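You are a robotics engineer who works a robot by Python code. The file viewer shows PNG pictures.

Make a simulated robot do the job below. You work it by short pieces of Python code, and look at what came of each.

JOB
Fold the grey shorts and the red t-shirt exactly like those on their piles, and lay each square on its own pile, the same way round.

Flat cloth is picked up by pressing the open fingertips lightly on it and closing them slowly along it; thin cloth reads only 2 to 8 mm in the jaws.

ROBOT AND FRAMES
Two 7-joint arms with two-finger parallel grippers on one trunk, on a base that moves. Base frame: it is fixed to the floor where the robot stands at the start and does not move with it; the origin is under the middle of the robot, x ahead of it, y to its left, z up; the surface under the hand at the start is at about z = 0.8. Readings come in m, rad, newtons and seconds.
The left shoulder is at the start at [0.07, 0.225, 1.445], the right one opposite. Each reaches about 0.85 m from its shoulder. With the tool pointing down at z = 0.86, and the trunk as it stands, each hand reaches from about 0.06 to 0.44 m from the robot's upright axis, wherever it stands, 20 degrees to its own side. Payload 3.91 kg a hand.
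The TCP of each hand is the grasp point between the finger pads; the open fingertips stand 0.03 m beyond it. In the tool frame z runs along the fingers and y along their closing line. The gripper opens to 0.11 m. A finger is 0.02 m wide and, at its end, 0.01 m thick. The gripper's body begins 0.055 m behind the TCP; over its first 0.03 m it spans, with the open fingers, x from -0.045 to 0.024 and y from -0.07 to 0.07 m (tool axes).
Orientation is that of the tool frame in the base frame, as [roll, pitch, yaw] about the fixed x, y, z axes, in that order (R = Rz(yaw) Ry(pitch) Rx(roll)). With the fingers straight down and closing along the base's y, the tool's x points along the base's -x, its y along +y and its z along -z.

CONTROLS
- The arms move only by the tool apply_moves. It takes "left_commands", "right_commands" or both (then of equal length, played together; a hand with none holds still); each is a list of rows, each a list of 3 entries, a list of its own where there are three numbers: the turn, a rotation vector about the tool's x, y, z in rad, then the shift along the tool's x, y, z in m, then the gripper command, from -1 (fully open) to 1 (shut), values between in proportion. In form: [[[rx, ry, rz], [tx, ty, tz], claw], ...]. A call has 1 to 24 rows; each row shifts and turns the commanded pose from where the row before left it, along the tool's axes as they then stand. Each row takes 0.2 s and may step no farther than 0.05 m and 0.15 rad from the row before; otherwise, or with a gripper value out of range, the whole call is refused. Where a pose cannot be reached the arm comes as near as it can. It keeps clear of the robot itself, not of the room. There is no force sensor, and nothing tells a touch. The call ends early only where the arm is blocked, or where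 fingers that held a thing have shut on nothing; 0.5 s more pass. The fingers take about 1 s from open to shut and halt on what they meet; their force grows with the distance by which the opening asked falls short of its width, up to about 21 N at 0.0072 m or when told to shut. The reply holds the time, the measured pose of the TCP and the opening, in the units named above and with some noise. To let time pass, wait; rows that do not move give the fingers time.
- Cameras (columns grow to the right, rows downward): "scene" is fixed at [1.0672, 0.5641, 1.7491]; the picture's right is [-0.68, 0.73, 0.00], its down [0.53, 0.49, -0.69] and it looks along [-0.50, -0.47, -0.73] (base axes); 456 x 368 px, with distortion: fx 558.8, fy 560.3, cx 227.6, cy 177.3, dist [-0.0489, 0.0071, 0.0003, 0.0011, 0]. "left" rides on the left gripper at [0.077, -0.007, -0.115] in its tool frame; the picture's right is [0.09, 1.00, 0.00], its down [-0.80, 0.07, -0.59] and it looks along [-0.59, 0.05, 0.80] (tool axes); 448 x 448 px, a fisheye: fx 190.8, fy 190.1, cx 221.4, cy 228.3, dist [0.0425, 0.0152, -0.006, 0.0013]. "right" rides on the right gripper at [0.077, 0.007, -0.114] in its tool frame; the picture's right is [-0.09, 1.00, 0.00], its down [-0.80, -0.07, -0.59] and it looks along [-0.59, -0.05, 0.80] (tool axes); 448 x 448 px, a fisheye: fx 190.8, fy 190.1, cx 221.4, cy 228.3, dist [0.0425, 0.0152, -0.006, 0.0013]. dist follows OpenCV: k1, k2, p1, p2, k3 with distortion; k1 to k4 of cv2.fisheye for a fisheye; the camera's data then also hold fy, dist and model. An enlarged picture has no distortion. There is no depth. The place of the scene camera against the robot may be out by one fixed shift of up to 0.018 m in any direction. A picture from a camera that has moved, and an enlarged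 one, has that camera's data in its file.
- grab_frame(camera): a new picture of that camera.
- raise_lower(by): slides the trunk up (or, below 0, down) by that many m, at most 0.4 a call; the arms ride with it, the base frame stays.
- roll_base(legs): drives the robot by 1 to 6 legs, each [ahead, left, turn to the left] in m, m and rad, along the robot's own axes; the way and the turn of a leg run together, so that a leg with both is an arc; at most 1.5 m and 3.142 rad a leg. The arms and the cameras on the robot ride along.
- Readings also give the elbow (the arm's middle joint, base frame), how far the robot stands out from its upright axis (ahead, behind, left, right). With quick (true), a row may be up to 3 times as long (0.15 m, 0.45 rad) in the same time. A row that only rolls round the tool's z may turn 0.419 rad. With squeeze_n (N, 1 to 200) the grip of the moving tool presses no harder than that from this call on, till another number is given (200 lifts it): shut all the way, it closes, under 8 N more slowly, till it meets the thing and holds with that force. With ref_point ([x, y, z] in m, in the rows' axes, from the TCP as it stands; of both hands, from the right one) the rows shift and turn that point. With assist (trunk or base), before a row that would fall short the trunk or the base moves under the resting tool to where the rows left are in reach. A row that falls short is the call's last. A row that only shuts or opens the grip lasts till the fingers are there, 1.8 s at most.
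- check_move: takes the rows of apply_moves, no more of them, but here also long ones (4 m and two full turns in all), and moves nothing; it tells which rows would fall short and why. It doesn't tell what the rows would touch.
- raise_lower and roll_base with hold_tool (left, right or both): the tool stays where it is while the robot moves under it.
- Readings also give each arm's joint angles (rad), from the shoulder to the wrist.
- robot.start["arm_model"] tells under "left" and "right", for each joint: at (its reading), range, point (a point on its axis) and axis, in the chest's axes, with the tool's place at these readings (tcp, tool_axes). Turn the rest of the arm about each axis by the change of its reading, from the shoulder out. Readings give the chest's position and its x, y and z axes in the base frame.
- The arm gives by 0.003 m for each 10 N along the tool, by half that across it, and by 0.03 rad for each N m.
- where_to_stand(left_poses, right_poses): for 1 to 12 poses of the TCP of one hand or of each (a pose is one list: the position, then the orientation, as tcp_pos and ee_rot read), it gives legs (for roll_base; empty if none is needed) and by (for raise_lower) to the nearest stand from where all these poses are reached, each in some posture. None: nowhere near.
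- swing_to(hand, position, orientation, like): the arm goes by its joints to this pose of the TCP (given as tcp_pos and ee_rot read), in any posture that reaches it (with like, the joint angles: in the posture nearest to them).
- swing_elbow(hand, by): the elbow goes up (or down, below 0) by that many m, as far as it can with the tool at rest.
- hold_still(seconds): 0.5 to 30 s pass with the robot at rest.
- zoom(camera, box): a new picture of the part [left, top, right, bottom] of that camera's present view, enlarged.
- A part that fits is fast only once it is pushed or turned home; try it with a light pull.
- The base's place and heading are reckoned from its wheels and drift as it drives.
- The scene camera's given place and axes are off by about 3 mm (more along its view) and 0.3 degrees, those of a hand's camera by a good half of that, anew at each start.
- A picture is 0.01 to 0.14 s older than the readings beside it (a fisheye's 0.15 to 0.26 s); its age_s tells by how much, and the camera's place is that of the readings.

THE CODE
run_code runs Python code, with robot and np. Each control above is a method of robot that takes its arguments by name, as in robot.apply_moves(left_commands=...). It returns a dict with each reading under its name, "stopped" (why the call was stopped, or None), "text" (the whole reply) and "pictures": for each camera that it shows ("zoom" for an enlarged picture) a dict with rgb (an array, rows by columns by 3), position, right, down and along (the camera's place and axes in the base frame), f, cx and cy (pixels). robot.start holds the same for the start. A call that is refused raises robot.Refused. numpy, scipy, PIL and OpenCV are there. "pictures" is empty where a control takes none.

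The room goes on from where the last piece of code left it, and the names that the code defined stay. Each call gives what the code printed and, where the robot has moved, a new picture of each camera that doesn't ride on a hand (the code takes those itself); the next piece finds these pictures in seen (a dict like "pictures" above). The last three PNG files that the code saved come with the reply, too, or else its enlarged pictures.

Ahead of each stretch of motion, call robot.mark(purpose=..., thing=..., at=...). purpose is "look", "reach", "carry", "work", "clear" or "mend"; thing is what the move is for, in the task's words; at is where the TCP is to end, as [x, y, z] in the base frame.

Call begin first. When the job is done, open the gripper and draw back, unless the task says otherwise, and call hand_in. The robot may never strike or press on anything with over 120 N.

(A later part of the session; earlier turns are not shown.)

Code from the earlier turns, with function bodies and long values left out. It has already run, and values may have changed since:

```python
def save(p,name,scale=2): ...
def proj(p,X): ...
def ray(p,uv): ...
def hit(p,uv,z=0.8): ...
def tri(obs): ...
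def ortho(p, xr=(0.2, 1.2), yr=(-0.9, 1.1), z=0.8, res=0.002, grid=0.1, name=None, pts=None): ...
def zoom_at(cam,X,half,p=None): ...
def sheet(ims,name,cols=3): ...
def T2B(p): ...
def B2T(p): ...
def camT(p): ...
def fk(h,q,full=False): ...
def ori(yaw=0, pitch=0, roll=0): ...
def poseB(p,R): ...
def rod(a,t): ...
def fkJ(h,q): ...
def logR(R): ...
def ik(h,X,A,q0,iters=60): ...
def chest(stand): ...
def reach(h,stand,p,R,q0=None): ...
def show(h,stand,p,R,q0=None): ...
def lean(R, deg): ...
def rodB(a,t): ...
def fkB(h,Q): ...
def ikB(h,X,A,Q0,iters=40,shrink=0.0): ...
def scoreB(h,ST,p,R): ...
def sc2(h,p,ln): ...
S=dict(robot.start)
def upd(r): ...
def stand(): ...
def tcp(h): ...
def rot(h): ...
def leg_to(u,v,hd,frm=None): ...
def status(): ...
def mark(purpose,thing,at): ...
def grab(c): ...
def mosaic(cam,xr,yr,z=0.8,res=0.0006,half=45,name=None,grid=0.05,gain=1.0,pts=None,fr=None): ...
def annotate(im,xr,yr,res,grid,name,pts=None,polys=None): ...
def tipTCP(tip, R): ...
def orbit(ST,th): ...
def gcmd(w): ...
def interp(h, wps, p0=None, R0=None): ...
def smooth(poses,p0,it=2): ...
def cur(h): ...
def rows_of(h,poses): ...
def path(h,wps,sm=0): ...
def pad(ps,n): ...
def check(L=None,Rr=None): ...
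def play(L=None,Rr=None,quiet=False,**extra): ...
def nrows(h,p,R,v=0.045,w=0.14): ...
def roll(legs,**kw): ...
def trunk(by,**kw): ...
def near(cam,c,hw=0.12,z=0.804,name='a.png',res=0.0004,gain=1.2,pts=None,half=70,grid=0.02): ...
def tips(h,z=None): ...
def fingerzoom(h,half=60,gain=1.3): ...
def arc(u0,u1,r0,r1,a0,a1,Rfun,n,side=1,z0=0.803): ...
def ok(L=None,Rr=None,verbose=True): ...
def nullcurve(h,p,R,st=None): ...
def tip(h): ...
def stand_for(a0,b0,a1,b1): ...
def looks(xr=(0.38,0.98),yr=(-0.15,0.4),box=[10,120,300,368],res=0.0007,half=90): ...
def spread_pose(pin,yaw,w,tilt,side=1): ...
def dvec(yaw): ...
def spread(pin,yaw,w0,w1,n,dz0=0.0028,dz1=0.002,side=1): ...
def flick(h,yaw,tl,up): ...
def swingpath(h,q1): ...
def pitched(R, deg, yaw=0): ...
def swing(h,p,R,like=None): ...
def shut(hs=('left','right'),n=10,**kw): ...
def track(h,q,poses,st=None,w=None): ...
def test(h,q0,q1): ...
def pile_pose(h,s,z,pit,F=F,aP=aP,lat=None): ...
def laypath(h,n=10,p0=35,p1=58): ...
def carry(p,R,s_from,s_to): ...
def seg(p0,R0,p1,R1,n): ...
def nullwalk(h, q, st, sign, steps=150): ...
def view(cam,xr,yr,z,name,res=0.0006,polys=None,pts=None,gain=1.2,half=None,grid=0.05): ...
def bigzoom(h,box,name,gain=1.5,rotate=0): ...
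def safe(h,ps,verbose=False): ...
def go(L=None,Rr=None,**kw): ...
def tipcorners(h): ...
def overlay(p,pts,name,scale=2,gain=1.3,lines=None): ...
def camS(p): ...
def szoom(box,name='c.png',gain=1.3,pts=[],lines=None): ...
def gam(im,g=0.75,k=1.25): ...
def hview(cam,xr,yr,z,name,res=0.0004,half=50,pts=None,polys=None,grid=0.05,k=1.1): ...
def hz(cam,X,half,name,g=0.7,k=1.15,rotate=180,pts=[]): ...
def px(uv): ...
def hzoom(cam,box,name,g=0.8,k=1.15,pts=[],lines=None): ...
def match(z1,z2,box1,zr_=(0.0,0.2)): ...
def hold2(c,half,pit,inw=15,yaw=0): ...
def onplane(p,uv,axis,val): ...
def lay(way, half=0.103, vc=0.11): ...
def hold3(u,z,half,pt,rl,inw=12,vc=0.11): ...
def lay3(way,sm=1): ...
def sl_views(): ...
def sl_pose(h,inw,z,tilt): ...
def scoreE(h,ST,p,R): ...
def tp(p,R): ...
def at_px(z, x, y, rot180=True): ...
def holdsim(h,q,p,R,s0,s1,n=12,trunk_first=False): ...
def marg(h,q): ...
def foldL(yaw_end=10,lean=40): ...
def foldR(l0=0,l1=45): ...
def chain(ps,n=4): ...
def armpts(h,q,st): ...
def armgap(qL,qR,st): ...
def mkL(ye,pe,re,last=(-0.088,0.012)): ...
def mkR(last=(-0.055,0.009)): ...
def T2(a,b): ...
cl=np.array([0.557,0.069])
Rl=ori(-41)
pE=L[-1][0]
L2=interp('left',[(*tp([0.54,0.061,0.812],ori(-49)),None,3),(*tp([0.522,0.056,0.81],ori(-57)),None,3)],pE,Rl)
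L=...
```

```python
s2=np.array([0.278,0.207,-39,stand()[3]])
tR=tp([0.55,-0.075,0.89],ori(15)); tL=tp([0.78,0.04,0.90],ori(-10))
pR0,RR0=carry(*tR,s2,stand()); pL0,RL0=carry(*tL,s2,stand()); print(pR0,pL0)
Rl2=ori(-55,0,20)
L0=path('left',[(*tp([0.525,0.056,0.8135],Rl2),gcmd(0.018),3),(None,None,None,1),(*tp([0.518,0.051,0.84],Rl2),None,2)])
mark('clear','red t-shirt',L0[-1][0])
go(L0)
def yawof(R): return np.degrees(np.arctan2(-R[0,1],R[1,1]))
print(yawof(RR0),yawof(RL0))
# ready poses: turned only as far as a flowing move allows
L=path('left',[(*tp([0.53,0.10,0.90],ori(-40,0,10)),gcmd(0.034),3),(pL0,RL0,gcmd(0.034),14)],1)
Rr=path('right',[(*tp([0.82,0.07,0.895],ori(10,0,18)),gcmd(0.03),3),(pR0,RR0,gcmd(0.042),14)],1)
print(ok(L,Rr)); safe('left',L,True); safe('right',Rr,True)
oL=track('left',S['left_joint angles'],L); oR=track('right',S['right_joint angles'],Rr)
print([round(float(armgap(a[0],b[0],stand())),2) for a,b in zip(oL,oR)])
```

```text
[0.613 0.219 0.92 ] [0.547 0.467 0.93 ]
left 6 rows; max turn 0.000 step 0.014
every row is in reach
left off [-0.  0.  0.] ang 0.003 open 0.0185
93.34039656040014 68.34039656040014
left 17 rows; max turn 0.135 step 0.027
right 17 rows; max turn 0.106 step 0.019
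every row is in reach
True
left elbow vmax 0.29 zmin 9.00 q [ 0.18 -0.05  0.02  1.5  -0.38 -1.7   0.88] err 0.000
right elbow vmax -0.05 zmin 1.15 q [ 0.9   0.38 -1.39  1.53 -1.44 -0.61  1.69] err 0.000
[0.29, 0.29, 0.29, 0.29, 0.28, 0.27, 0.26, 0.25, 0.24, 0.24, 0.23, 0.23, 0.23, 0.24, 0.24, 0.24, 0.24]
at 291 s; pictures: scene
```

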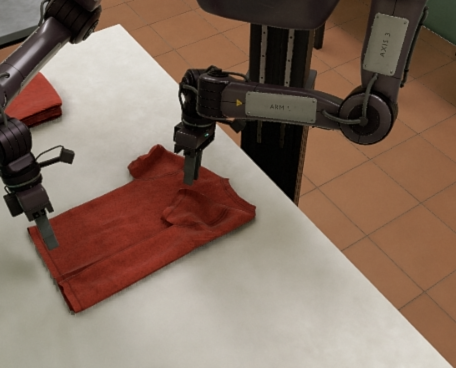

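```python
qL,qR=oL[-1][0],oR[-1][0]
for cz in (1.387,1.37):
    s2[3]=cz
    a=track('left',qL,chain([tL,tp([0.845,-0.043,0.85],ori(0,0,3)),tp([0.845,-0.043,0.80],ori(0,0,3)),tp([0.845,0.03,0.848],ori(0,0,-27)),tp([0.845,0.085,0.812],ori(0,0,-44))]),s2)
    b=track('right',qR,chain([tR,tp([0.547,-0.09,0.85],ori(26)),tp([0.547,-0.09,0.803],ori(26)),tp([0.54,0.03,0.87],ori(4,5,-15)),tp([0.535,0.114,0.825],ori(-18,10,-22))]),s2)
    for x,y in list(zip(a,b))[1::2]: print(x[0],x[1],'%.3f'%x[2],y[0],y[1],'%.3f'%y[2],'%.2f'%armgap(x[0],y[0],s2))
    print()
```

```text
[ 0.382 -0.014 -0.076  1.18  -0.296 -1.583  0.965] [0.568 0.253 1.117] 0.000 [ 0.888  0.386 -1.423  1.489 -1.368 -0.607  1.523] [ 0.301 -0.224  1.21 ] 0.000 0.25
[ 0.649 -0.033 -0.153  0.721 -0.192 -1.406  1.01 ] [0.615 0.206 1.161] 0.000 [ 0.88   0.392 -1.457  1.44  -1.292 -0.597  1.361] [ 0.298 -0.224  1.208] 0.000 0.25
[ 0.697 -0.04  -0.17   0.57  -0.17  -1.304  0.998] [0.621 0.197 1.171] 0.000 [ 0.855  0.374 -1.483  1.374 -1.217 -0.599  1.296] [ 0.298 -0.218  1.201] 0.000 0.25
[ 0.801 -0.063 -0.179  0.318 -0.129 -1.157  0.965] [0.633 0.179 1.194] 0.000 [ 0.832  0.352 -1.509  1.302 -1.143 -0.593  1.232] [ 0.3   -0.211  1.195] 0.000 0.26
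[ 0.403  0.009  0.102  0.985 -0.459 -1.242  1.028] [0.579 0.258 1.12 ] 0.000 [ 0.773  0.277 -1.491  1.487 -1.286 -0.876  1.695] [ 0.308 -0.189  1.179] 0.000 0.24
[ 0.276 -0.094  0.51   1.207 -0.785 -1.217  0.96 ] [0.535 0.263 1.105] 0.000 [ 1.104 -0.042 -1.946  1.554 -1.391 -0.688  2.531] [ 0.411 -0.152  1.247] 0.000 0.17
[ 0.271 -0.091  0.722  1.131 -0.951 -1.107  0.888] [0.535 0.269 1.103] 0.000 [ 1.036 -0.275 -2.049  1.339 -1.439 -0.666  2.836] [ 0.435 -0.084  1.236] 0.000 0.13
[ 0.289 -0.026  0.897  0.963 -1.103 -0.99   0.813] [0.551 0.284 1.104] 0.000 [ 0.874 -0.401 -2.095  1.069 -1.442 -0.727  2.972] [ 0.426 -0.032  1.207] 0.026 0.14

[ 0.379 -0.024 -0.061  1.23  -0.303 -1.633  0.962] [0.565 0.252 1.1  ] 0.000 [ 0.93   0.395 -1.435  1.534 -1.406 -0.577  1.581] [ 0.304 -0.23   1.203] 0.000 0.24
[ 0.628 -0.033 -0.14   0.801 -0.205 -1.466  1.016] [0.611 0.209 1.14 ] 0.000 [ 0.918  0.403 -1.466  1.487 -1.333 -0.573  1.419] [ 0.3  -0.23  1.2 ] 0.000 0.25
[ 0.661 -0.034 -0.159  0.677 -0.187 -1.375  1.009] [0.617 0.204 1.147] 0.000 [ 0.891  0.388 -1.491  1.425 -1.261 -0.58   1.355] [ 0.3   -0.224  1.193] 0.000 0.25
[ 0.72  -0.044 -0.175  0.508 -0.162 -1.265  0.993] [0.624 0.193 1.159] 0.000 [ 0.866  0.368 -1.517  1.357 -1.188 -0.58   1.292] [ 0.301 -0.217  1.186] 0.000 0.25
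[ 0.383 -0.026  0.14   1.064 -0.407 -1.312  0.957] [0.568 0.254 1.1  ] 0.000 [ 0.818  0.277 -1.507  1.532 -1.351 -0.845  1.781] [ 0.315 -0.194  1.171] 0.000 0.23
[ 0.287 -0.173  0.58   1.285 -0.713 -1.312  0.842] [0.522 0.245 1.09 ] 0.000 [ 1.131 -0.039 -1.922  1.598 -1.442 -0.669  2.576] [ 0.414 -0.155  1.238] 0.000 0.15
[ 0.311 -0.198  0.848  1.22  -0.896 -1.245  0.75 ] [0.523 0.24  1.092] 0.000 [ 1.125 -0.305 -2.087  1.405 -1.44  -0.573  2.914] [ 0.447 -0.084  1.241] 0.000 0.10
[ 0.357 -0.145  1.094  1.065 -1.083 -1.19   0.681] [0.542 0.248 1.094] 0.000 [ 0.932 -0.401 -2.117  1.114 -1.44  -0.667  3.002] [ 0.434 -0.039  1.202] 0.037 0.12
at 291 s; pictures: none, as the robot has not moved
```

```python
mark('reach','red t-shirt',tR[0])
go(L,Rr); status()
r=roll([leg_to(0.278,0.207,-39)]); print(r['stopped']); status()
hview('scene',(0.38,0.98),(-0.2,0.35),0.805,'top.png',res=0.0006)
hview('right',(0.40,0.70),(-0.17,0.13),0.808,'r.png',res=0.0004)
hview('left',(0.68,0.93),(-0.12,0.22),0.803,'l.png',res=0.0004)
```

```text
left 17 rows; max turn 0.135 step 0.027
right 17 rows; max turn 0.106 step 0.019
every row is in reach
left off [ 0. -0.  0.] ang 0.004 open 0.0343
right off [-0.001  0.     0.   ] ang 0.002 open 0.0432
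t 296.1 stand [ 0.282  0.009 39.34   1.387]
  left [0.547 0.467 0.93 ] z [ 0. -0. -1.] y [-0.93  0.37 -0.  ] open 0.0343 q [ 0.15 -0.05  0.01  1.56 -0.35 -1.71  0.85] elb [0.25 0.26 1.09]
  right [0.612 0.219 0.92 ] z [ 0.  0. -1.] y [-1.   -0.06 -0.  ] open 0.0432 q [ 1.12  0.38 -1.69  1.61 -1.29 -0.44  1.82] elb [ 0.74 -0.03  1.26]
None
t 299.7 stand [  0.278   0.211 -38.639   1.387]
  left [0.782 0.045 0.93 ] z [-0. -0. -1.] y [ 0.17  0.99 -0.  ] open 0.0343 q [ 0.15 -0.05  0.01  1.56 -0.35 -1.71  0.85] elb [0.52 0.29 1.09]
  right [ 0.554 -0.071  0.921] z [ 0. -0. -1.] y [-0.27  0.96 -0.  ] open 0.0432 q [ 1.12  0.38 -1.69  1.61 -1.29 -0.44  1.82] elb [ 0.34 -0.25  1.26]
at 300 s; pictures: scene, top.png, r.png, l.png
```

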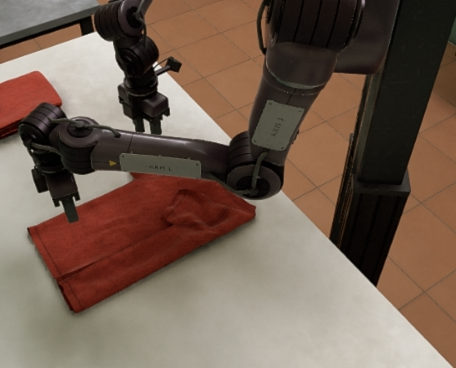

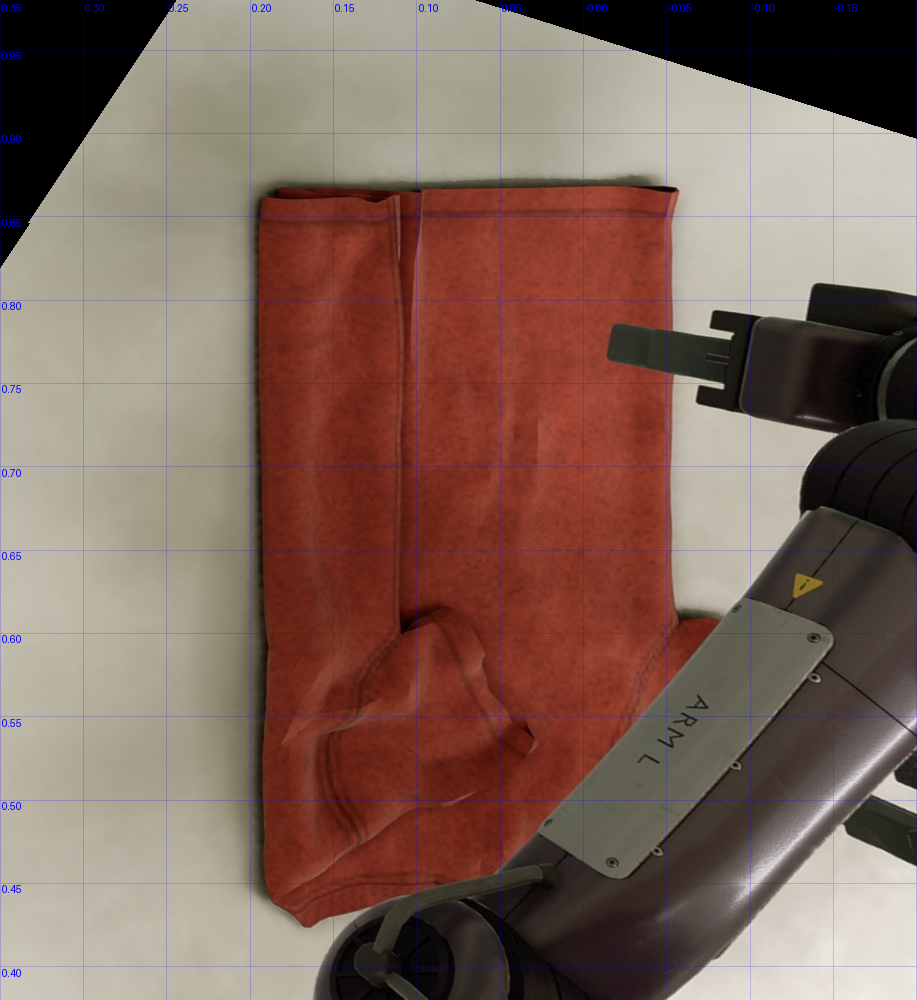

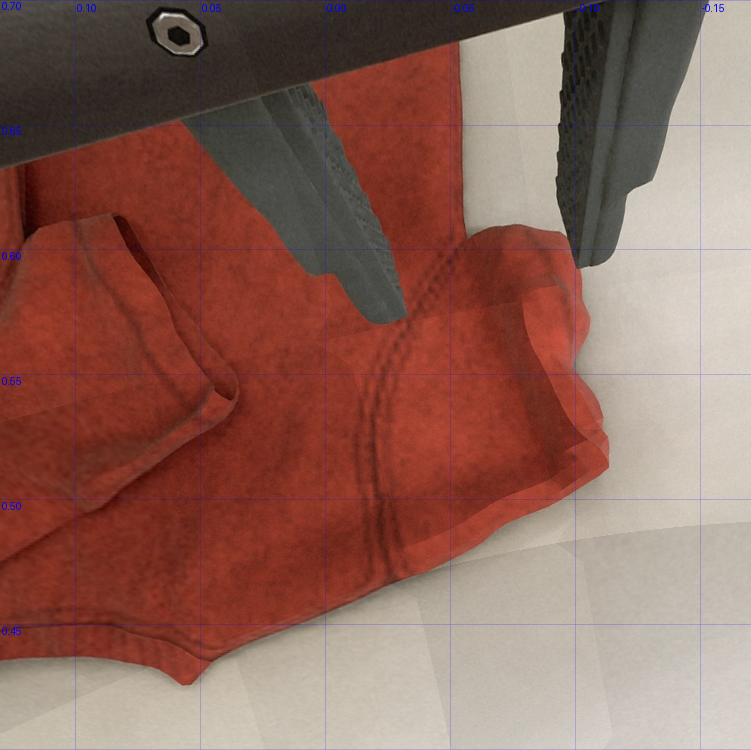

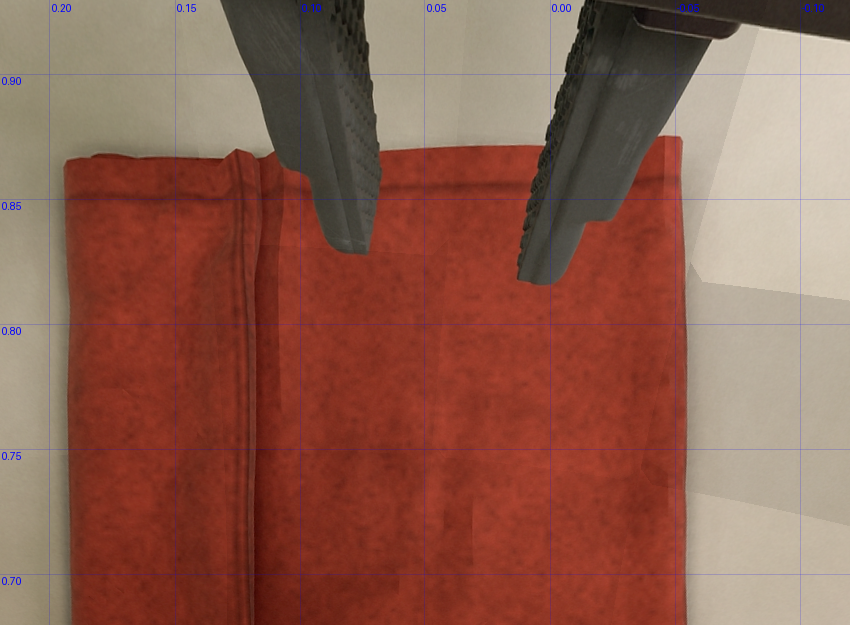

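```python
F2=0.026
cs=np.array([0.541,-0.093]); Rs=ori(15); ch2=np.array([0.852,-0.0425]); Rh2=ori(0,0,3)
def appr():
    Rr=path('right',[(*tp([*cs,0.85],Rs),gcmd(0.038),4),(*tp([*cs,0.82],Rs),None,3),(*tp([*cs,0.8035],Rs),None,3)])
    L=path('left',[(*tp([0.843,-0.033,0.845],Rh2),gcmd(0.034),5),(*tp([*ch2,0.815],Rh2),None,2),(*tp([*ch2,0.8005],Rh2),None,3)])
    return L,Rr
def foldS(ye,pe,re,r=0.099,end=0.0,p0=None,R0=None):
    W=[(-0.86,0.33),(-0.52,0.60),(0,0.72),(0.45,0.55),(0.75,0.36),(0.97-end/r,0.24)]; fs=[0.1,0.28,0.5,0.72,0.9,1]
    return interp('right',[(*tp([0.538,F2+a*r,0.803+b*r],ori(15+(ye-15)*f,pe*f,re*f)),1.0,2) for (a,b),f in zip(W,fs)],p0,R0)
def foldH(end=0.0,p0=None,R0=None):
    W=[(-0.044,0.026,-8),(-0.027,0.040,-17),(0,0.043,-27),(0.025,0.034,-36),(0.040,0.021,-42),(0.054-end,0.011,-44)]
    return interp('left',[(*tp([0.851,F2+d,0.803+h],ori(0,0,r)),1.0,2) for d,h,r in W],p0,R0)
L,Rr=appr()
for c in [(-15,10,-22),(-15,15,-22),(-10,15,-15),(-15,20,-20),(0,10,-10)]:
    print(c); ok(L+foldH(0,*L[-1][:2]),Rr+foldS(*c,p0=Rr[-1][0],R0=Rr[-1][1]))
for q,e in nullwalk('right',S['right_joint angles'],stand(),-1)[::6]: print(q,e)
```

```text
(-15, 10, -22)
left 22 rows; max turn 0.096 step 0.023
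right 22 rows; max turn 0.077 step 0.028
every row is in reach
(-15, 15, -22)
left 22 rows; max turn 0.096 step 0.023
right 22 rows; max turn 0.082 step 0.028
every row is in reach
(-10, 15, -15)
left 22 rows; max turn 0.096 step 0.023
right 22 rows; max turn 0.066 step 0.027
every row is in reach
(-15, 20, -20)
left 22 rows; max turn 0.096 step 0.023
right 22 rows; max turn 0.085 step 0.028
every row is in reach
(0, 10, -10)
left 22 rows; max turn 0.096 step 0.023
right 22 rows; max turn 0.041 step 0.027
every row is in reach
[ 1.093  0.383 -1.656  1.61  -1.311 -0.456  1.81 ] [ 0.327 -0.238  1.255]
[ 0.947  0.388 -1.464  1.584 -1.419 -0.578  1.743] [ 0.31  -0.226  1.223]
at 300 s; pictures: scene
```

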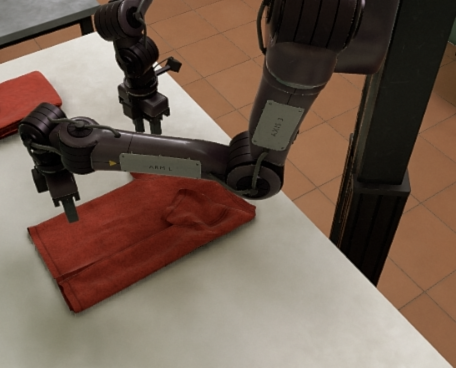

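```python
mark('reach','red t-shirt',L[-1][0])
go(L,Rr); status(); print(tip('left'),tip('right'))
z=hz('left',[*ch2,0.803],45,'a.png'); z=hz('right',[*cs,0.806],55,'b.png')
```

```text
left 10 rows; max turn 0.035 step 0.023
right 10 rows; max turn 0.003 step 0.012
every row is in reach
left off [ 0.001 -0.002  0.002] ang 0.006 open 0.0343
right off [-0.001 -0.    -0.   ] ang 0.004 open 0.0372
t 302.3 stand [  0.278   0.211 -38.525   1.387]
  left [ 0.853 -0.046  0.832] z [ 0.    0.05 -1.  ] y [0.   1.   0.05] open 0.0343 q [ 0.74 -0.06 -0.18  0.44 -0.11 -1.21  0.94] elb [0.63 0.19 1.18]
  right [ 0.54  -0.093  0.833] z [-0.  0. -1.] y [-0.26  0.97  0.  ] open 0.0372 q [ 0.99  0.38 -1.76  1.4  -1.06 -0.46  1.58] elb [ 0.32 -0.23  1.23]
[ 0.853 -0.044  0.802] [ 0.54  -0.093  0.803]
at 302 s; pictures: scene, a.png, b.png
```

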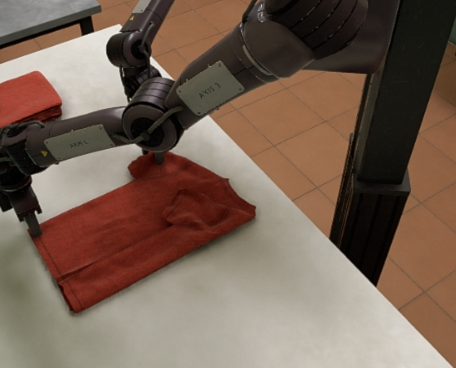

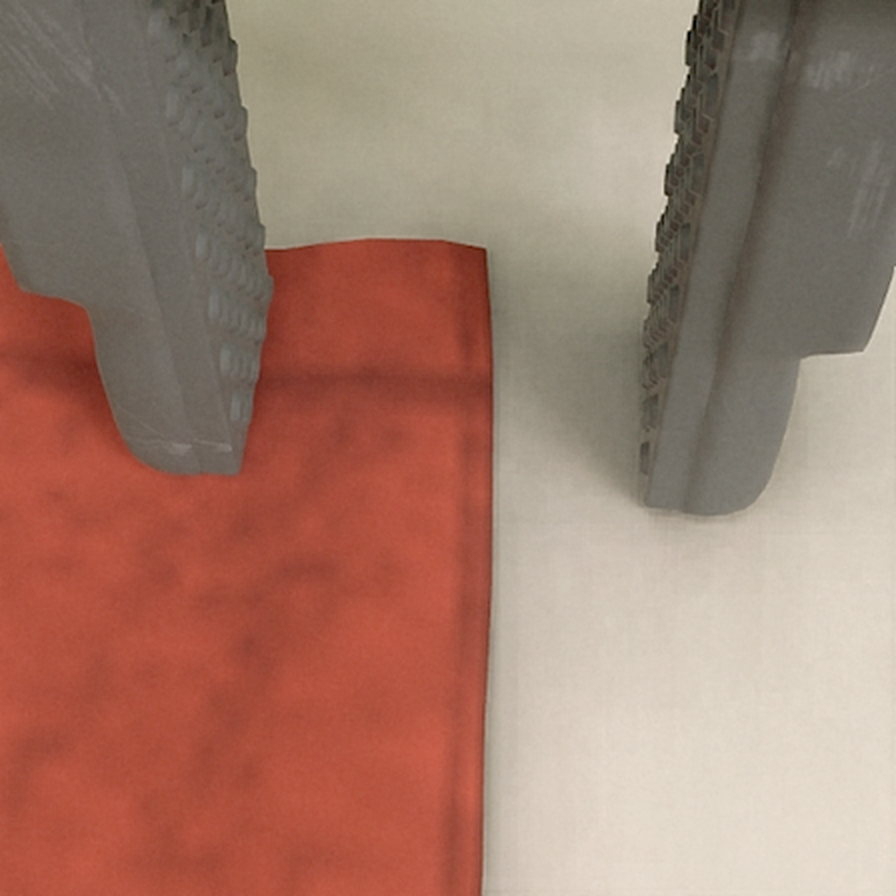

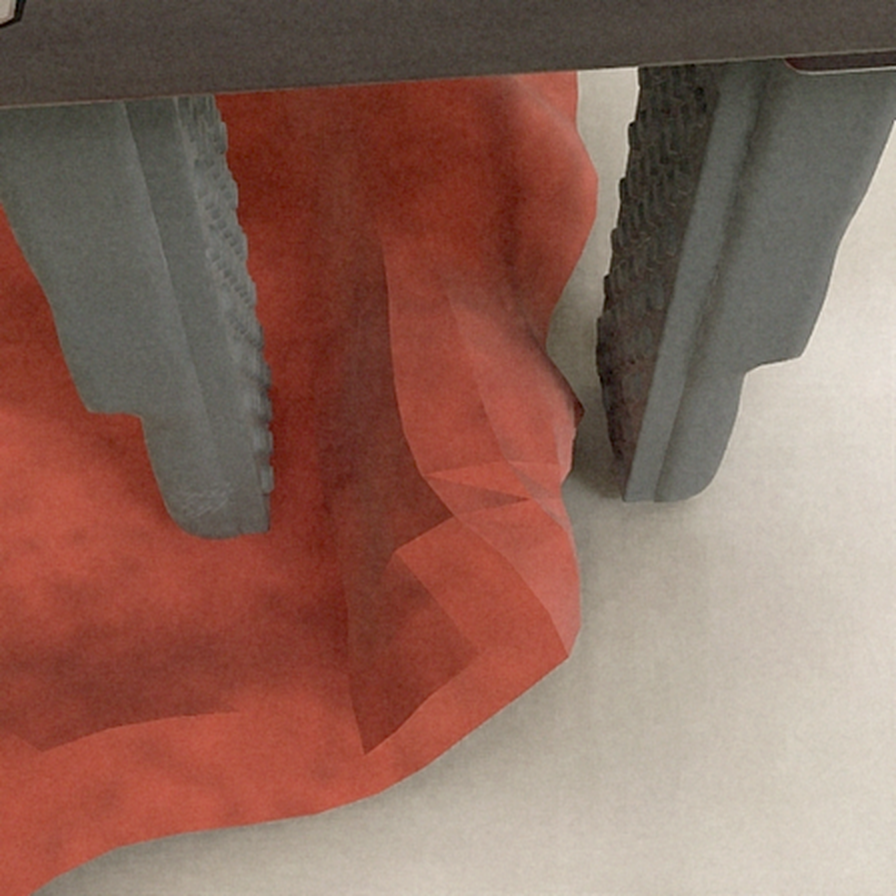

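```python
L=path('left',[(None,None,gcmd(0.030),1),(*tp([ch2[0],ch2[1]+0.013,0.8005],Rh2),1.0,7),(None,None,1.0,2)])
Rr=path('right',[(None,None,gcmd(0.034),1),(*tp([cs[0]-0.001,cs[1]+0.004,0.8035],Rs),1.0,7),(None,None,1.0,2)])
go(L,Rr); status(); print(tip('left'),tip('right'))
z=hz('left',tip('left')+[0,0,0.005],45,'a.png'); z=hz('right',tip('right')+[0,0,0.005],55,'b.png')
hview('right',(0.40,0.70),(-0.17,0.13),0.804,'r.png',res=0.0004)
```

```text
left 10 rows; max turn 0.000 step 0.002
right 10 rows; max turn 0.000 step 0.001
every row is in reach
left off [ 0.001 -0.002  0.002] ang 0.002 open 0.0031
right off [-0.001 -0.001  0.   ] ang 0.005 open 0.0047
t 304.8 stand [  0.278   0.211 -38.525   1.387]
  left [ 0.853 -0.033  0.833] z [-0.    0.05 -1.  ] y [-0.    1.    0.05] open 0.0031 q [ 0.67 -0.03 -0.16  0.57 -0.13 -1.26  0.94] elb [0.62 0.2  1.16]
  right [ 0.539 -0.089  0.834] z [ 0.  0. -1.] y [-0.26  0.97  0.  ] open 0.0047 q [ 0.98  0.38 -1.76  1.41 -1.06 -0.47  1.59] elb [ 0.32 -0.23  1.23]
[ 0.853 -0.031  0.803] [ 0.539 -0.089  0.804]
at 305 s; pictures: scene, a.png, b.png, r.png
```

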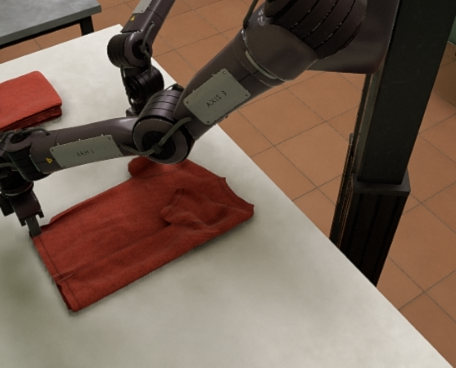

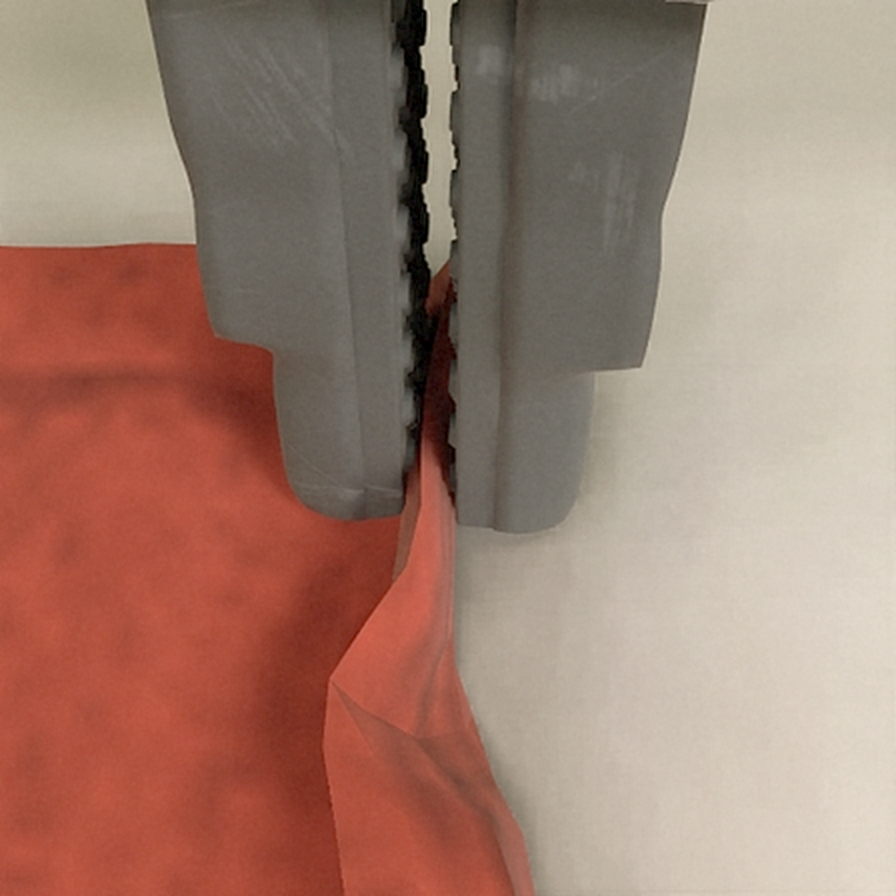

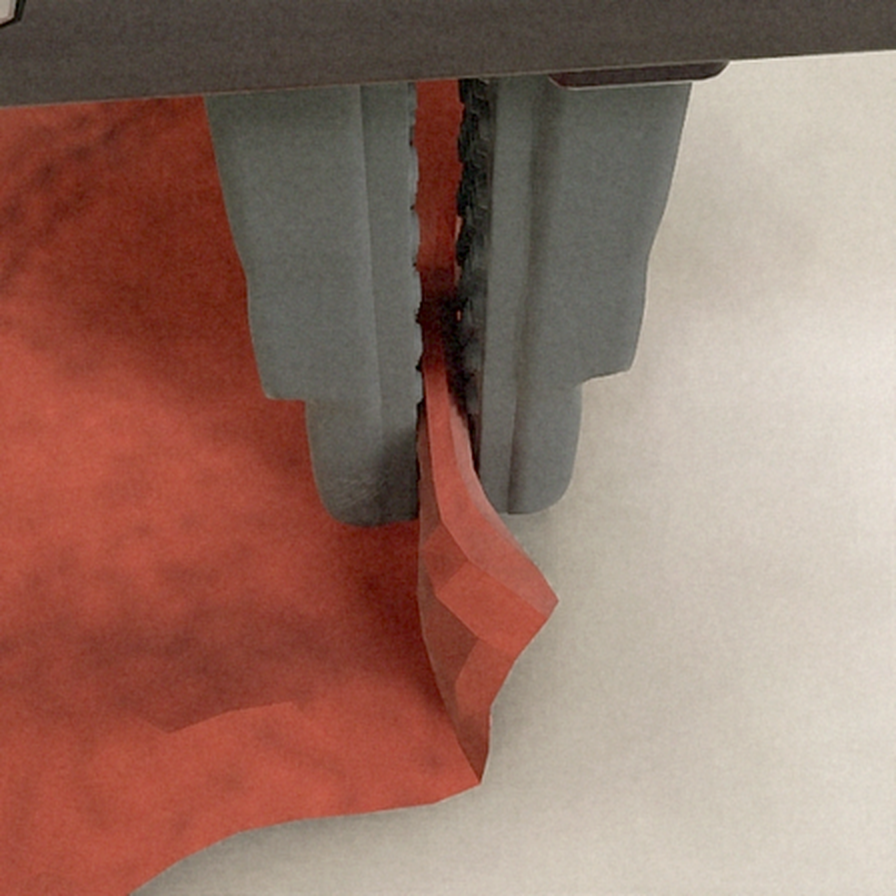

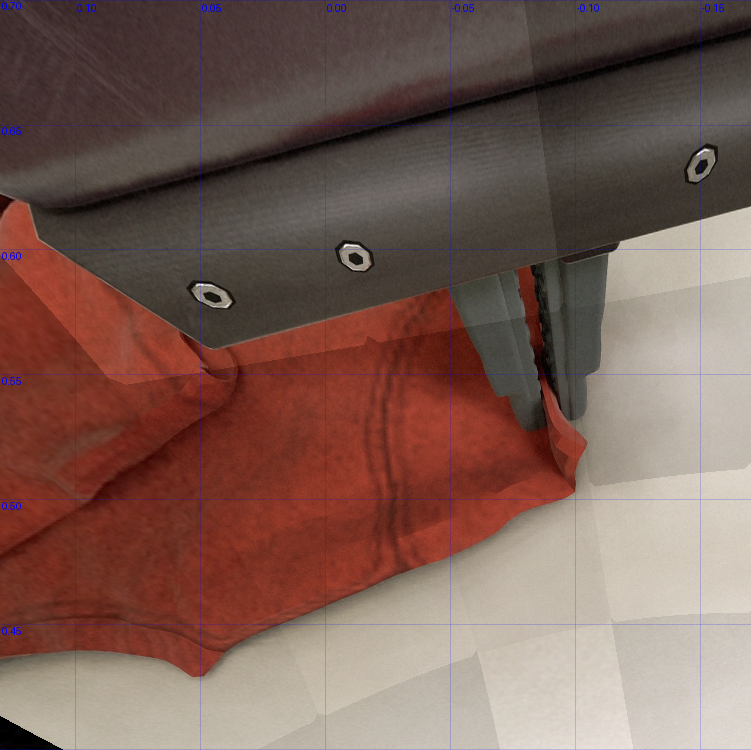

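```python
F2s=0.023; rS=0.108
def foldS(ye,pe,re,end=0.012):
    W=[(-0.88,0.33),(-0.56,0.62),(0,0.74),(0.42,0.56),(0.70,0.36),(0.96-end/rS,0.23)]; fs=[0.1,0.28,0.5,0.72,0.9,1]
    return path('right',[(*tp([0.539,F2s+a*rS,0.803+b*rS],ori(15+(ye-15)*f,pe*f,re*f)),1.0,2) for (a,b),f in zip(W,fs)],1)
def foldH(end=0.006):
    W=[(-0.047,0.021,-8),(-0.030,0.036,-17),(0,0.042,-27),(0.023,0.033,-36),(0.038,0.021,-42),(0.053-end,0.012,-44)]
    return path('left',[(*tp([0.852,F2+d,0.803+h],ori(0,0,r)),1.0,2) for d,h,r in W],1)
cands=[c for c in [(-15,8,-28),(-15,10,-22),(-10,15,-15)] if ok(foldH(0),foldS(*c,end=0),verbose=False)]; print(cands)
cE=cands[0]; L=foldH(); Rr=foldS(*cE)
mark('work','red t-shirt',Rr[-1][0])
if ok(L,Rr): play(L,Rr)
status(); print(tip('left'),tip('right'))
hview('scene',(0.38,0.98),(-0.2,0.35),0.805,'top.png',res=0.0006)
hview('right',(0.40,0.70),(-0.07,0.23),0.808,'r.png',res=0.0004)
hview('left',(0.65,0.93),(-0.07,0.23),0.806,'l.png',res=0.0004)
```

```text
[(-15, 10, -22), (-10, 15, -15)]
left 12 rows; max turn 0.096 step 0.016
right 12 rows; max turn 0.077 step 0.030
every row is in reach
left off [-0.  0.  0.] ang 0.003 open 0.0029
right off [ 0.     0.001 -0.   ] ang 0.004 open 0.0047
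t 310.2 stand [  0.278   0.211 -38.525   1.386]
  left [0.852 0.094 0.837] z [ 0.   -0.69 -0.72] y [ 0.    0.72 -0.69] open 0.0029 q [ 0.21  0.13  0.54  0.98 -1.14 -0.7   1.11] elb [0.57 0.33 1.1 ]
  right [0.537 0.127 0.855] z [ 0.06 -0.4  -0.91] y [ 0.3   0.88 -0.37] open 0.0047 q [ 0.3  -0.03 -1.47  1.38 -0.4  -1.69  1.45] elb [ 0.28 -0.05  1.1 ]
[0.852 0.073 0.815] [0.539 0.115 0.827]
at 310 s; pictures: scene, top.png, r.png, l.png
```

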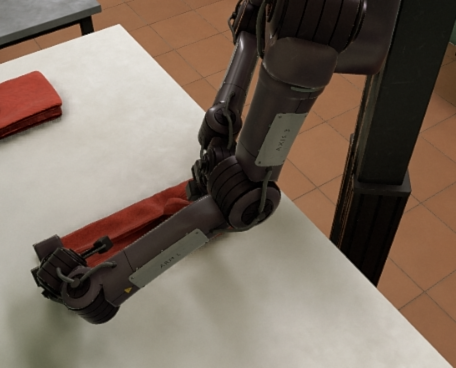

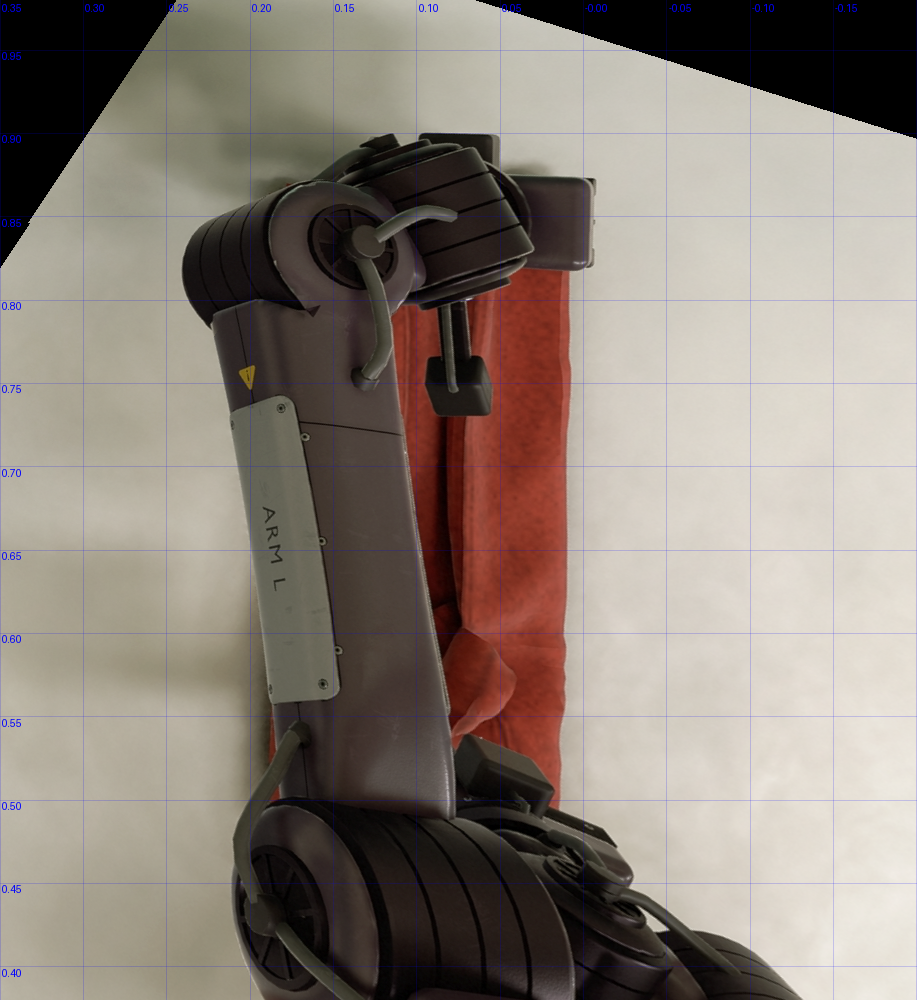

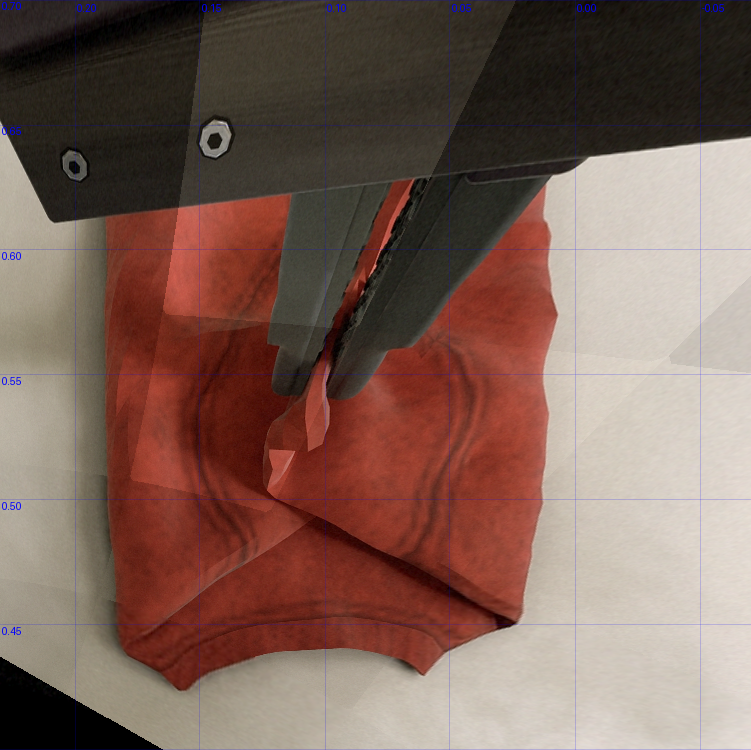

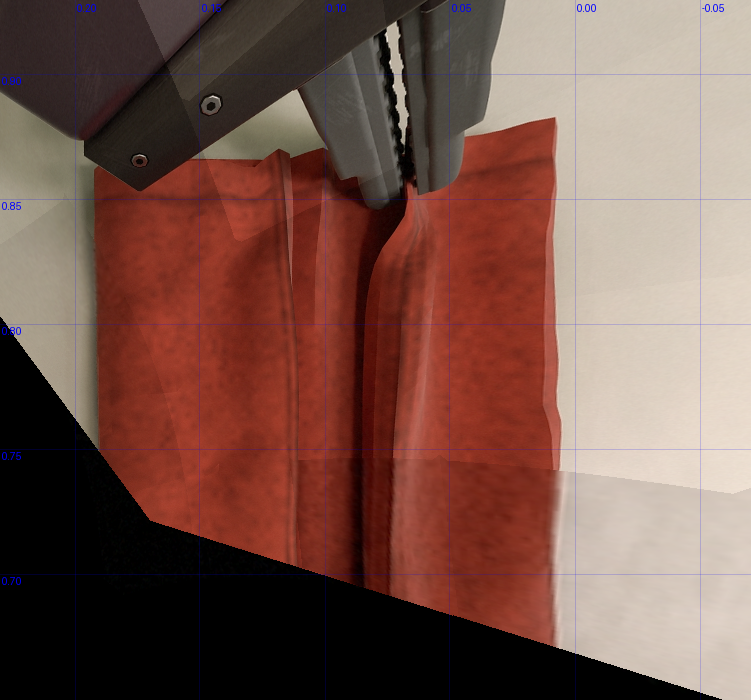

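```python
RLe=ori(0,0,-44); RRe=ori(*cE)
L=path('left',[(*tp([0.851,0.084,0.814],RLe),None,3),(*tp([0.851,0.087,0.819],RLe),gcmd(0.016),3),(None,None,None,2),(*tp([0.851,0.108,0.836],RLe),None,2),(*tp([0.84,0.14,0.89],ori(0,0,-25)),None,3)],0)
Rr=path('right',[(*tp([0.539,0.123,0.820],RRe),None,3),(*tp([0.539,0.124,0.823],RRe),gcmd(0.026),3),(None,None,None,2),(*tp([0.54,0.131,0.843],ori(-15,10,-18)),None,2),(*tp([0.535,0.115,0.89],ori(-14,5,-5)),None,3)],0)
mark('clear','red t-shirt',Rr[-1][0])
if ok(L,Rr): play(L,Rr)
status(); print(tip('left'),tip('right'))
hview('right',(0.40,0.70),(-0.07,0.23),0.81,'r.png',res=0.0004)
hview('left',(0.60,0.93),(-0.07,0.23),0.806,'l.png',res=0.0004)
za=hz('right',[0.55,0.12,0.815],55,'a.png')
```

```text
left 13 rows; max turn 0.111 step 0.022
right 13 rows; max turn 0.082 step 0.018
every row is in reach
left off [0.001 0.001 0.   ] ang 0.005 open 0.0159
right off [ 0.     0.001 -0.   ] ang 0.007 open 0.0263
t 313.6 stand [  0.278   0.211 -38.525   1.387]
  left [0.841 0.153 0.918] z [ 0.   -0.42 -0.91] y [-0.    0.91 -0.42] open 0.0159 q [ 0.1   0.35  0.3   1.44 -1.45 -0.86  1.83] elb [0.58 0.39 1.11]
  right [0.533 0.119 0.919] z [ 0.06 -0.1  -0.99] y [ 0.24  0.97 -0.08] open 0.0263 q [ 0.03  0.07 -1.05  1.74 -0.53 -1.69  1.15] elb [ 0.21 -0.03  1.09]
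[0.841 0.141 0.89 ] [0.535 0.116 0.89 ]
at 314 s; pictures: scene, r.png, l.png, a.png
```

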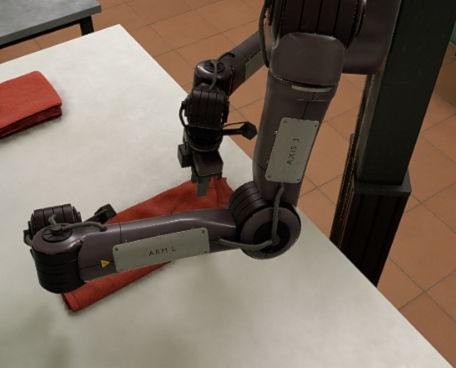

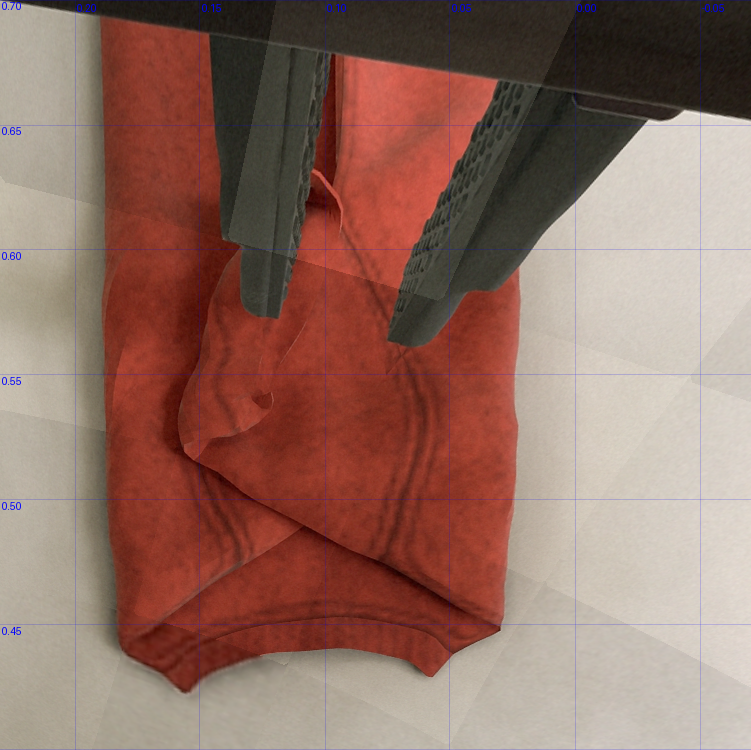

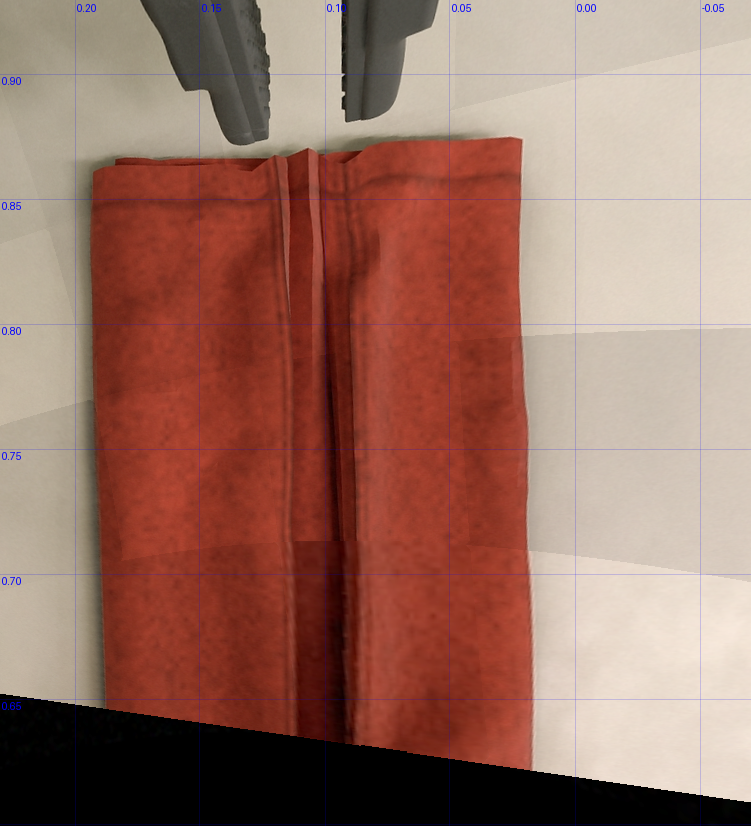

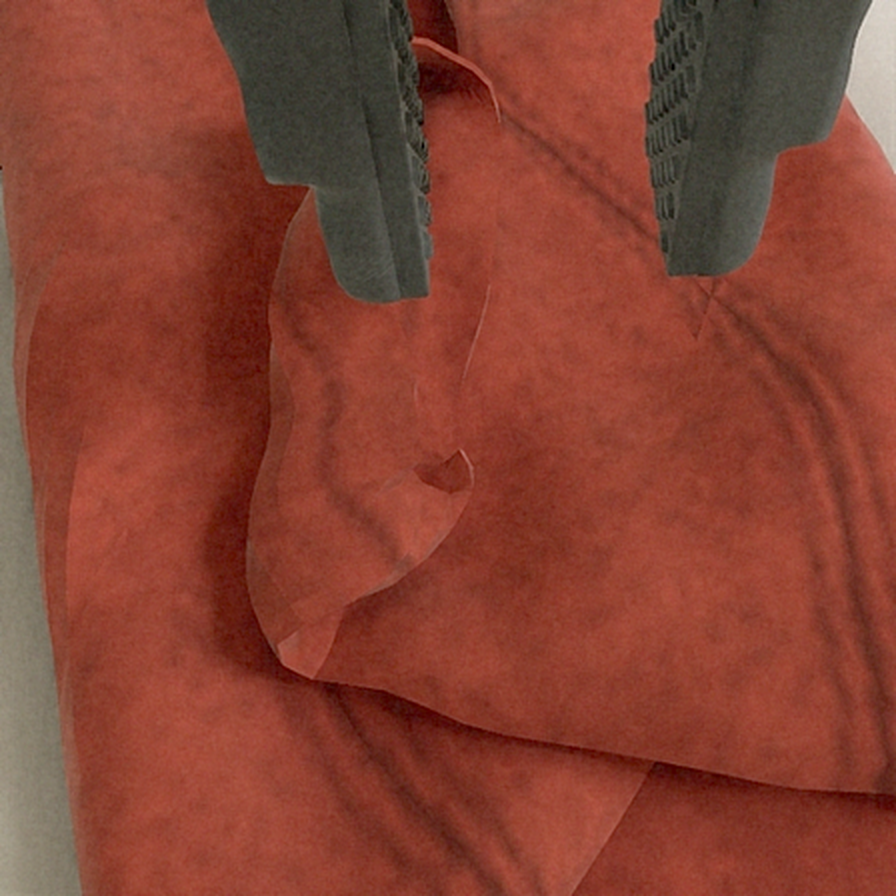

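```python
zb=hz('scene',[0.55,0.12,0.815],40,'b.png',rotate=0)
for nm,a in [('corner',(465,452)),('edge mid',(488,288)),('fold end',(283,660)),('underarm',(495,110))]:
    print(nm,[hit(za,at_px(za,*a),z) for z in (0.815,0.825)])
```

```text
corner [array([0.541, 0.122, 0.815]), array([0.537, 0.124, 0.825])]
edge mid [array([0.569, 0.109, 0.815]), array([0.563, 0.111, 0.825])]
fold end [array([0.519, 0.156, 0.815]), array([0.516, 0.156, 0.825])]
underarm [array([0.606, 0.096, 0.815]), array([0.599, 0.099, 0.825])]
at 314 s; pictures: b.png
```

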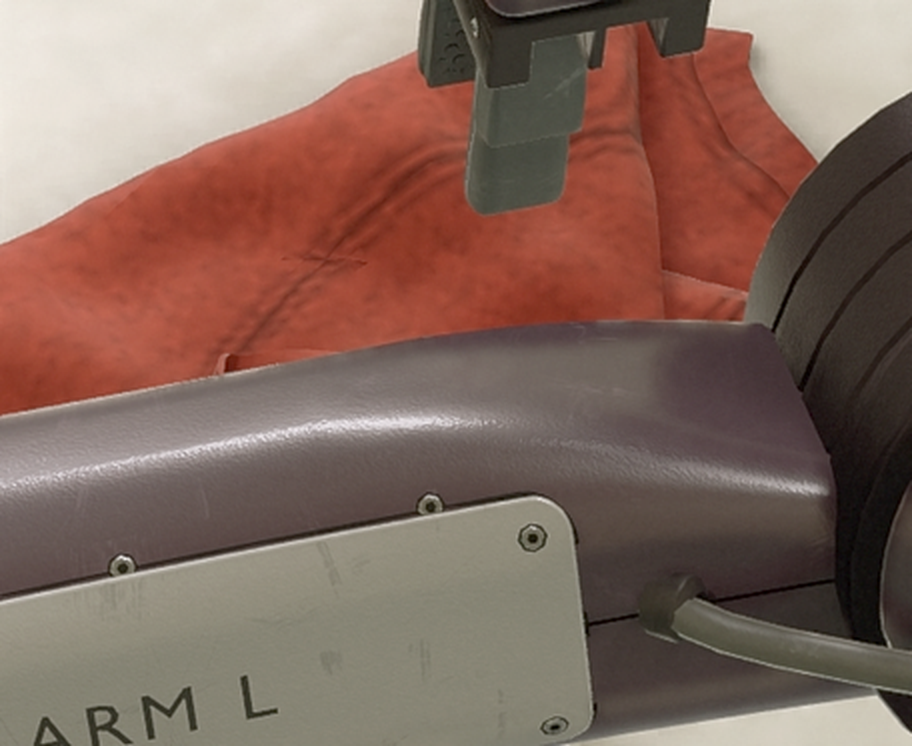

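```python
pin=np.array([0.538,0.091,0.8075]); yw=-12
p0,R0=spread_pose(pin,yw,0.012,np.degrees(np.arcsin(0.003/0.012)),-1)
Rr=path('right',[(p0+[0,0,0.04],R0,gcmd(0.012),4),(p0+[0,0,0.012],R0,None,2),(p0,R0,None,2)])
sp=spread(pin,yw,0.012,0.088,10,0.003,0.006,-1)
print(ok(None,Rr+sp))
mark('work','red t-shirt',Rr[-1][0])
go(None,Rr); status(); print(tip('right'))
z=hz('right',[0.545,0.12,0.815],55,'a.png')
```

```text
right 19 rows; max turn 0.089 step 0.014
every row is in reach
True
right 8 rows; max turn 0.089 step 0.014
every row is in reach
right off [-0.     0.     0.001] ang 0.001 open 0.012
t 315.9 stand [  0.278   0.211 -38.525   1.387]
  left [0.84  0.153 0.918] z [ 0.   -0.42 -0.91] y [-0.    0.91 -0.42] open 0.0159 q [ 0.1   0.35  0.3   1.44 -1.45 -0.86  1.82] elb [0.58 0.4  1.11]
  right [0.537 0.089 0.839] z [ 0.05  0.24 -0.97] y [0.2  0.95 0.25] open 0.012 q [-0.14 -0.02 -0.6   1.53 -0.7  -1.34  0.81] elb [0.19 0.02 1.09]
[0.539 0.097 0.81 ]
at 316 s; pictures: scene, a.png
```

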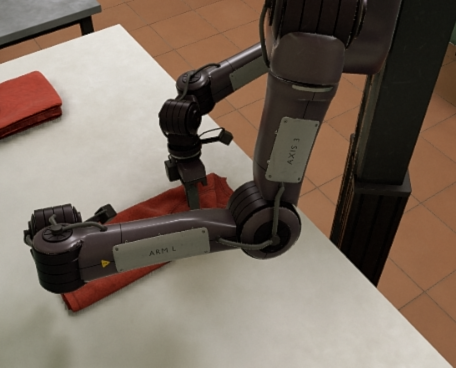

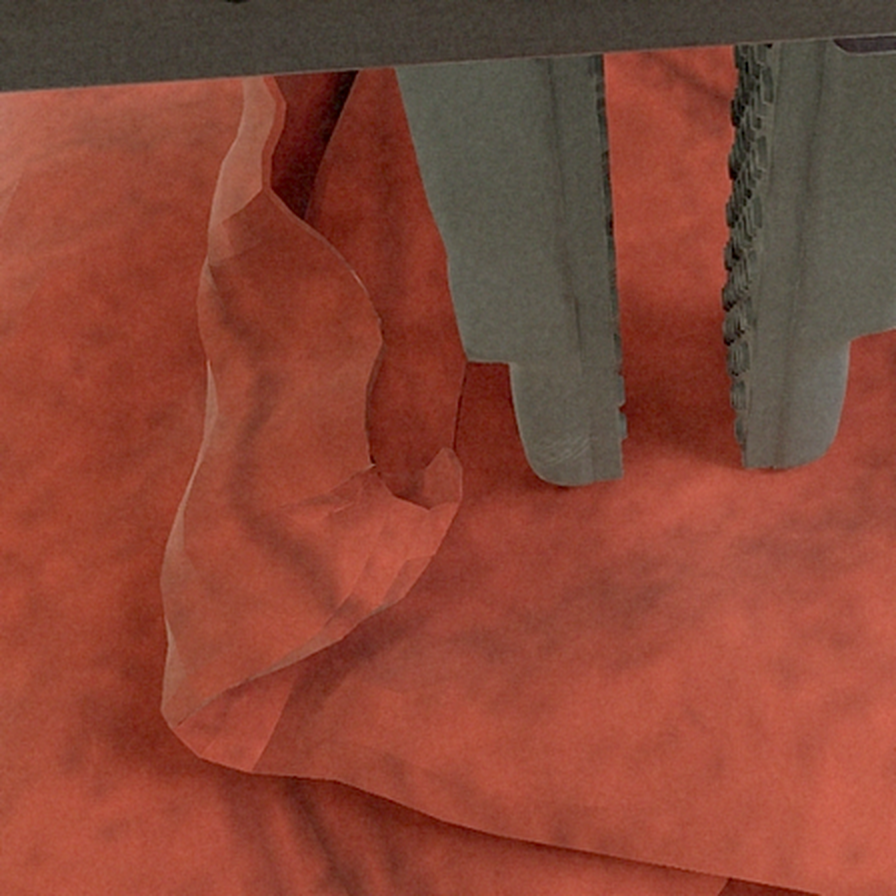

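```python
pin=np.array([0.538,0.091,0.8065])
sp=spread(pin,yw,0.012,0.088,10,0.003,0.007,-1)
go(None,sp); status(); print(tip('right'))
z=hz('right',[0.55,0.15,0.815],70,'a.png')
```

```text
right 11 rows; max turn 0.078 step 0.006
every row is in reach
right off [0.    0.001 0.001] ang 0.003 open 0.0874
t 319.3 stand [  0.278   0.211 -38.525   1.387]
  left [0.84  0.154 0.917] z [ 0.   -0.42 -0.91] y [-0.    0.91 -0.42] open 0.0159 q [ 0.1   0.35  0.3   1.44 -1.45 -0.86  1.82] elb [0.58 0.4  1.11]
  right [0.547 0.132 0.841] z [ 0.02  0.08 -1.  ] y [0.21 0.97 0.08] open 0.0874 q [ 0.01  0.   -0.95  1.46 -0.47 -1.41  0.95] elb [ 0.22 -0.01  1.09]
[0.547 0.135 0.811]
at 320 s; pictures: scene, a.png
```

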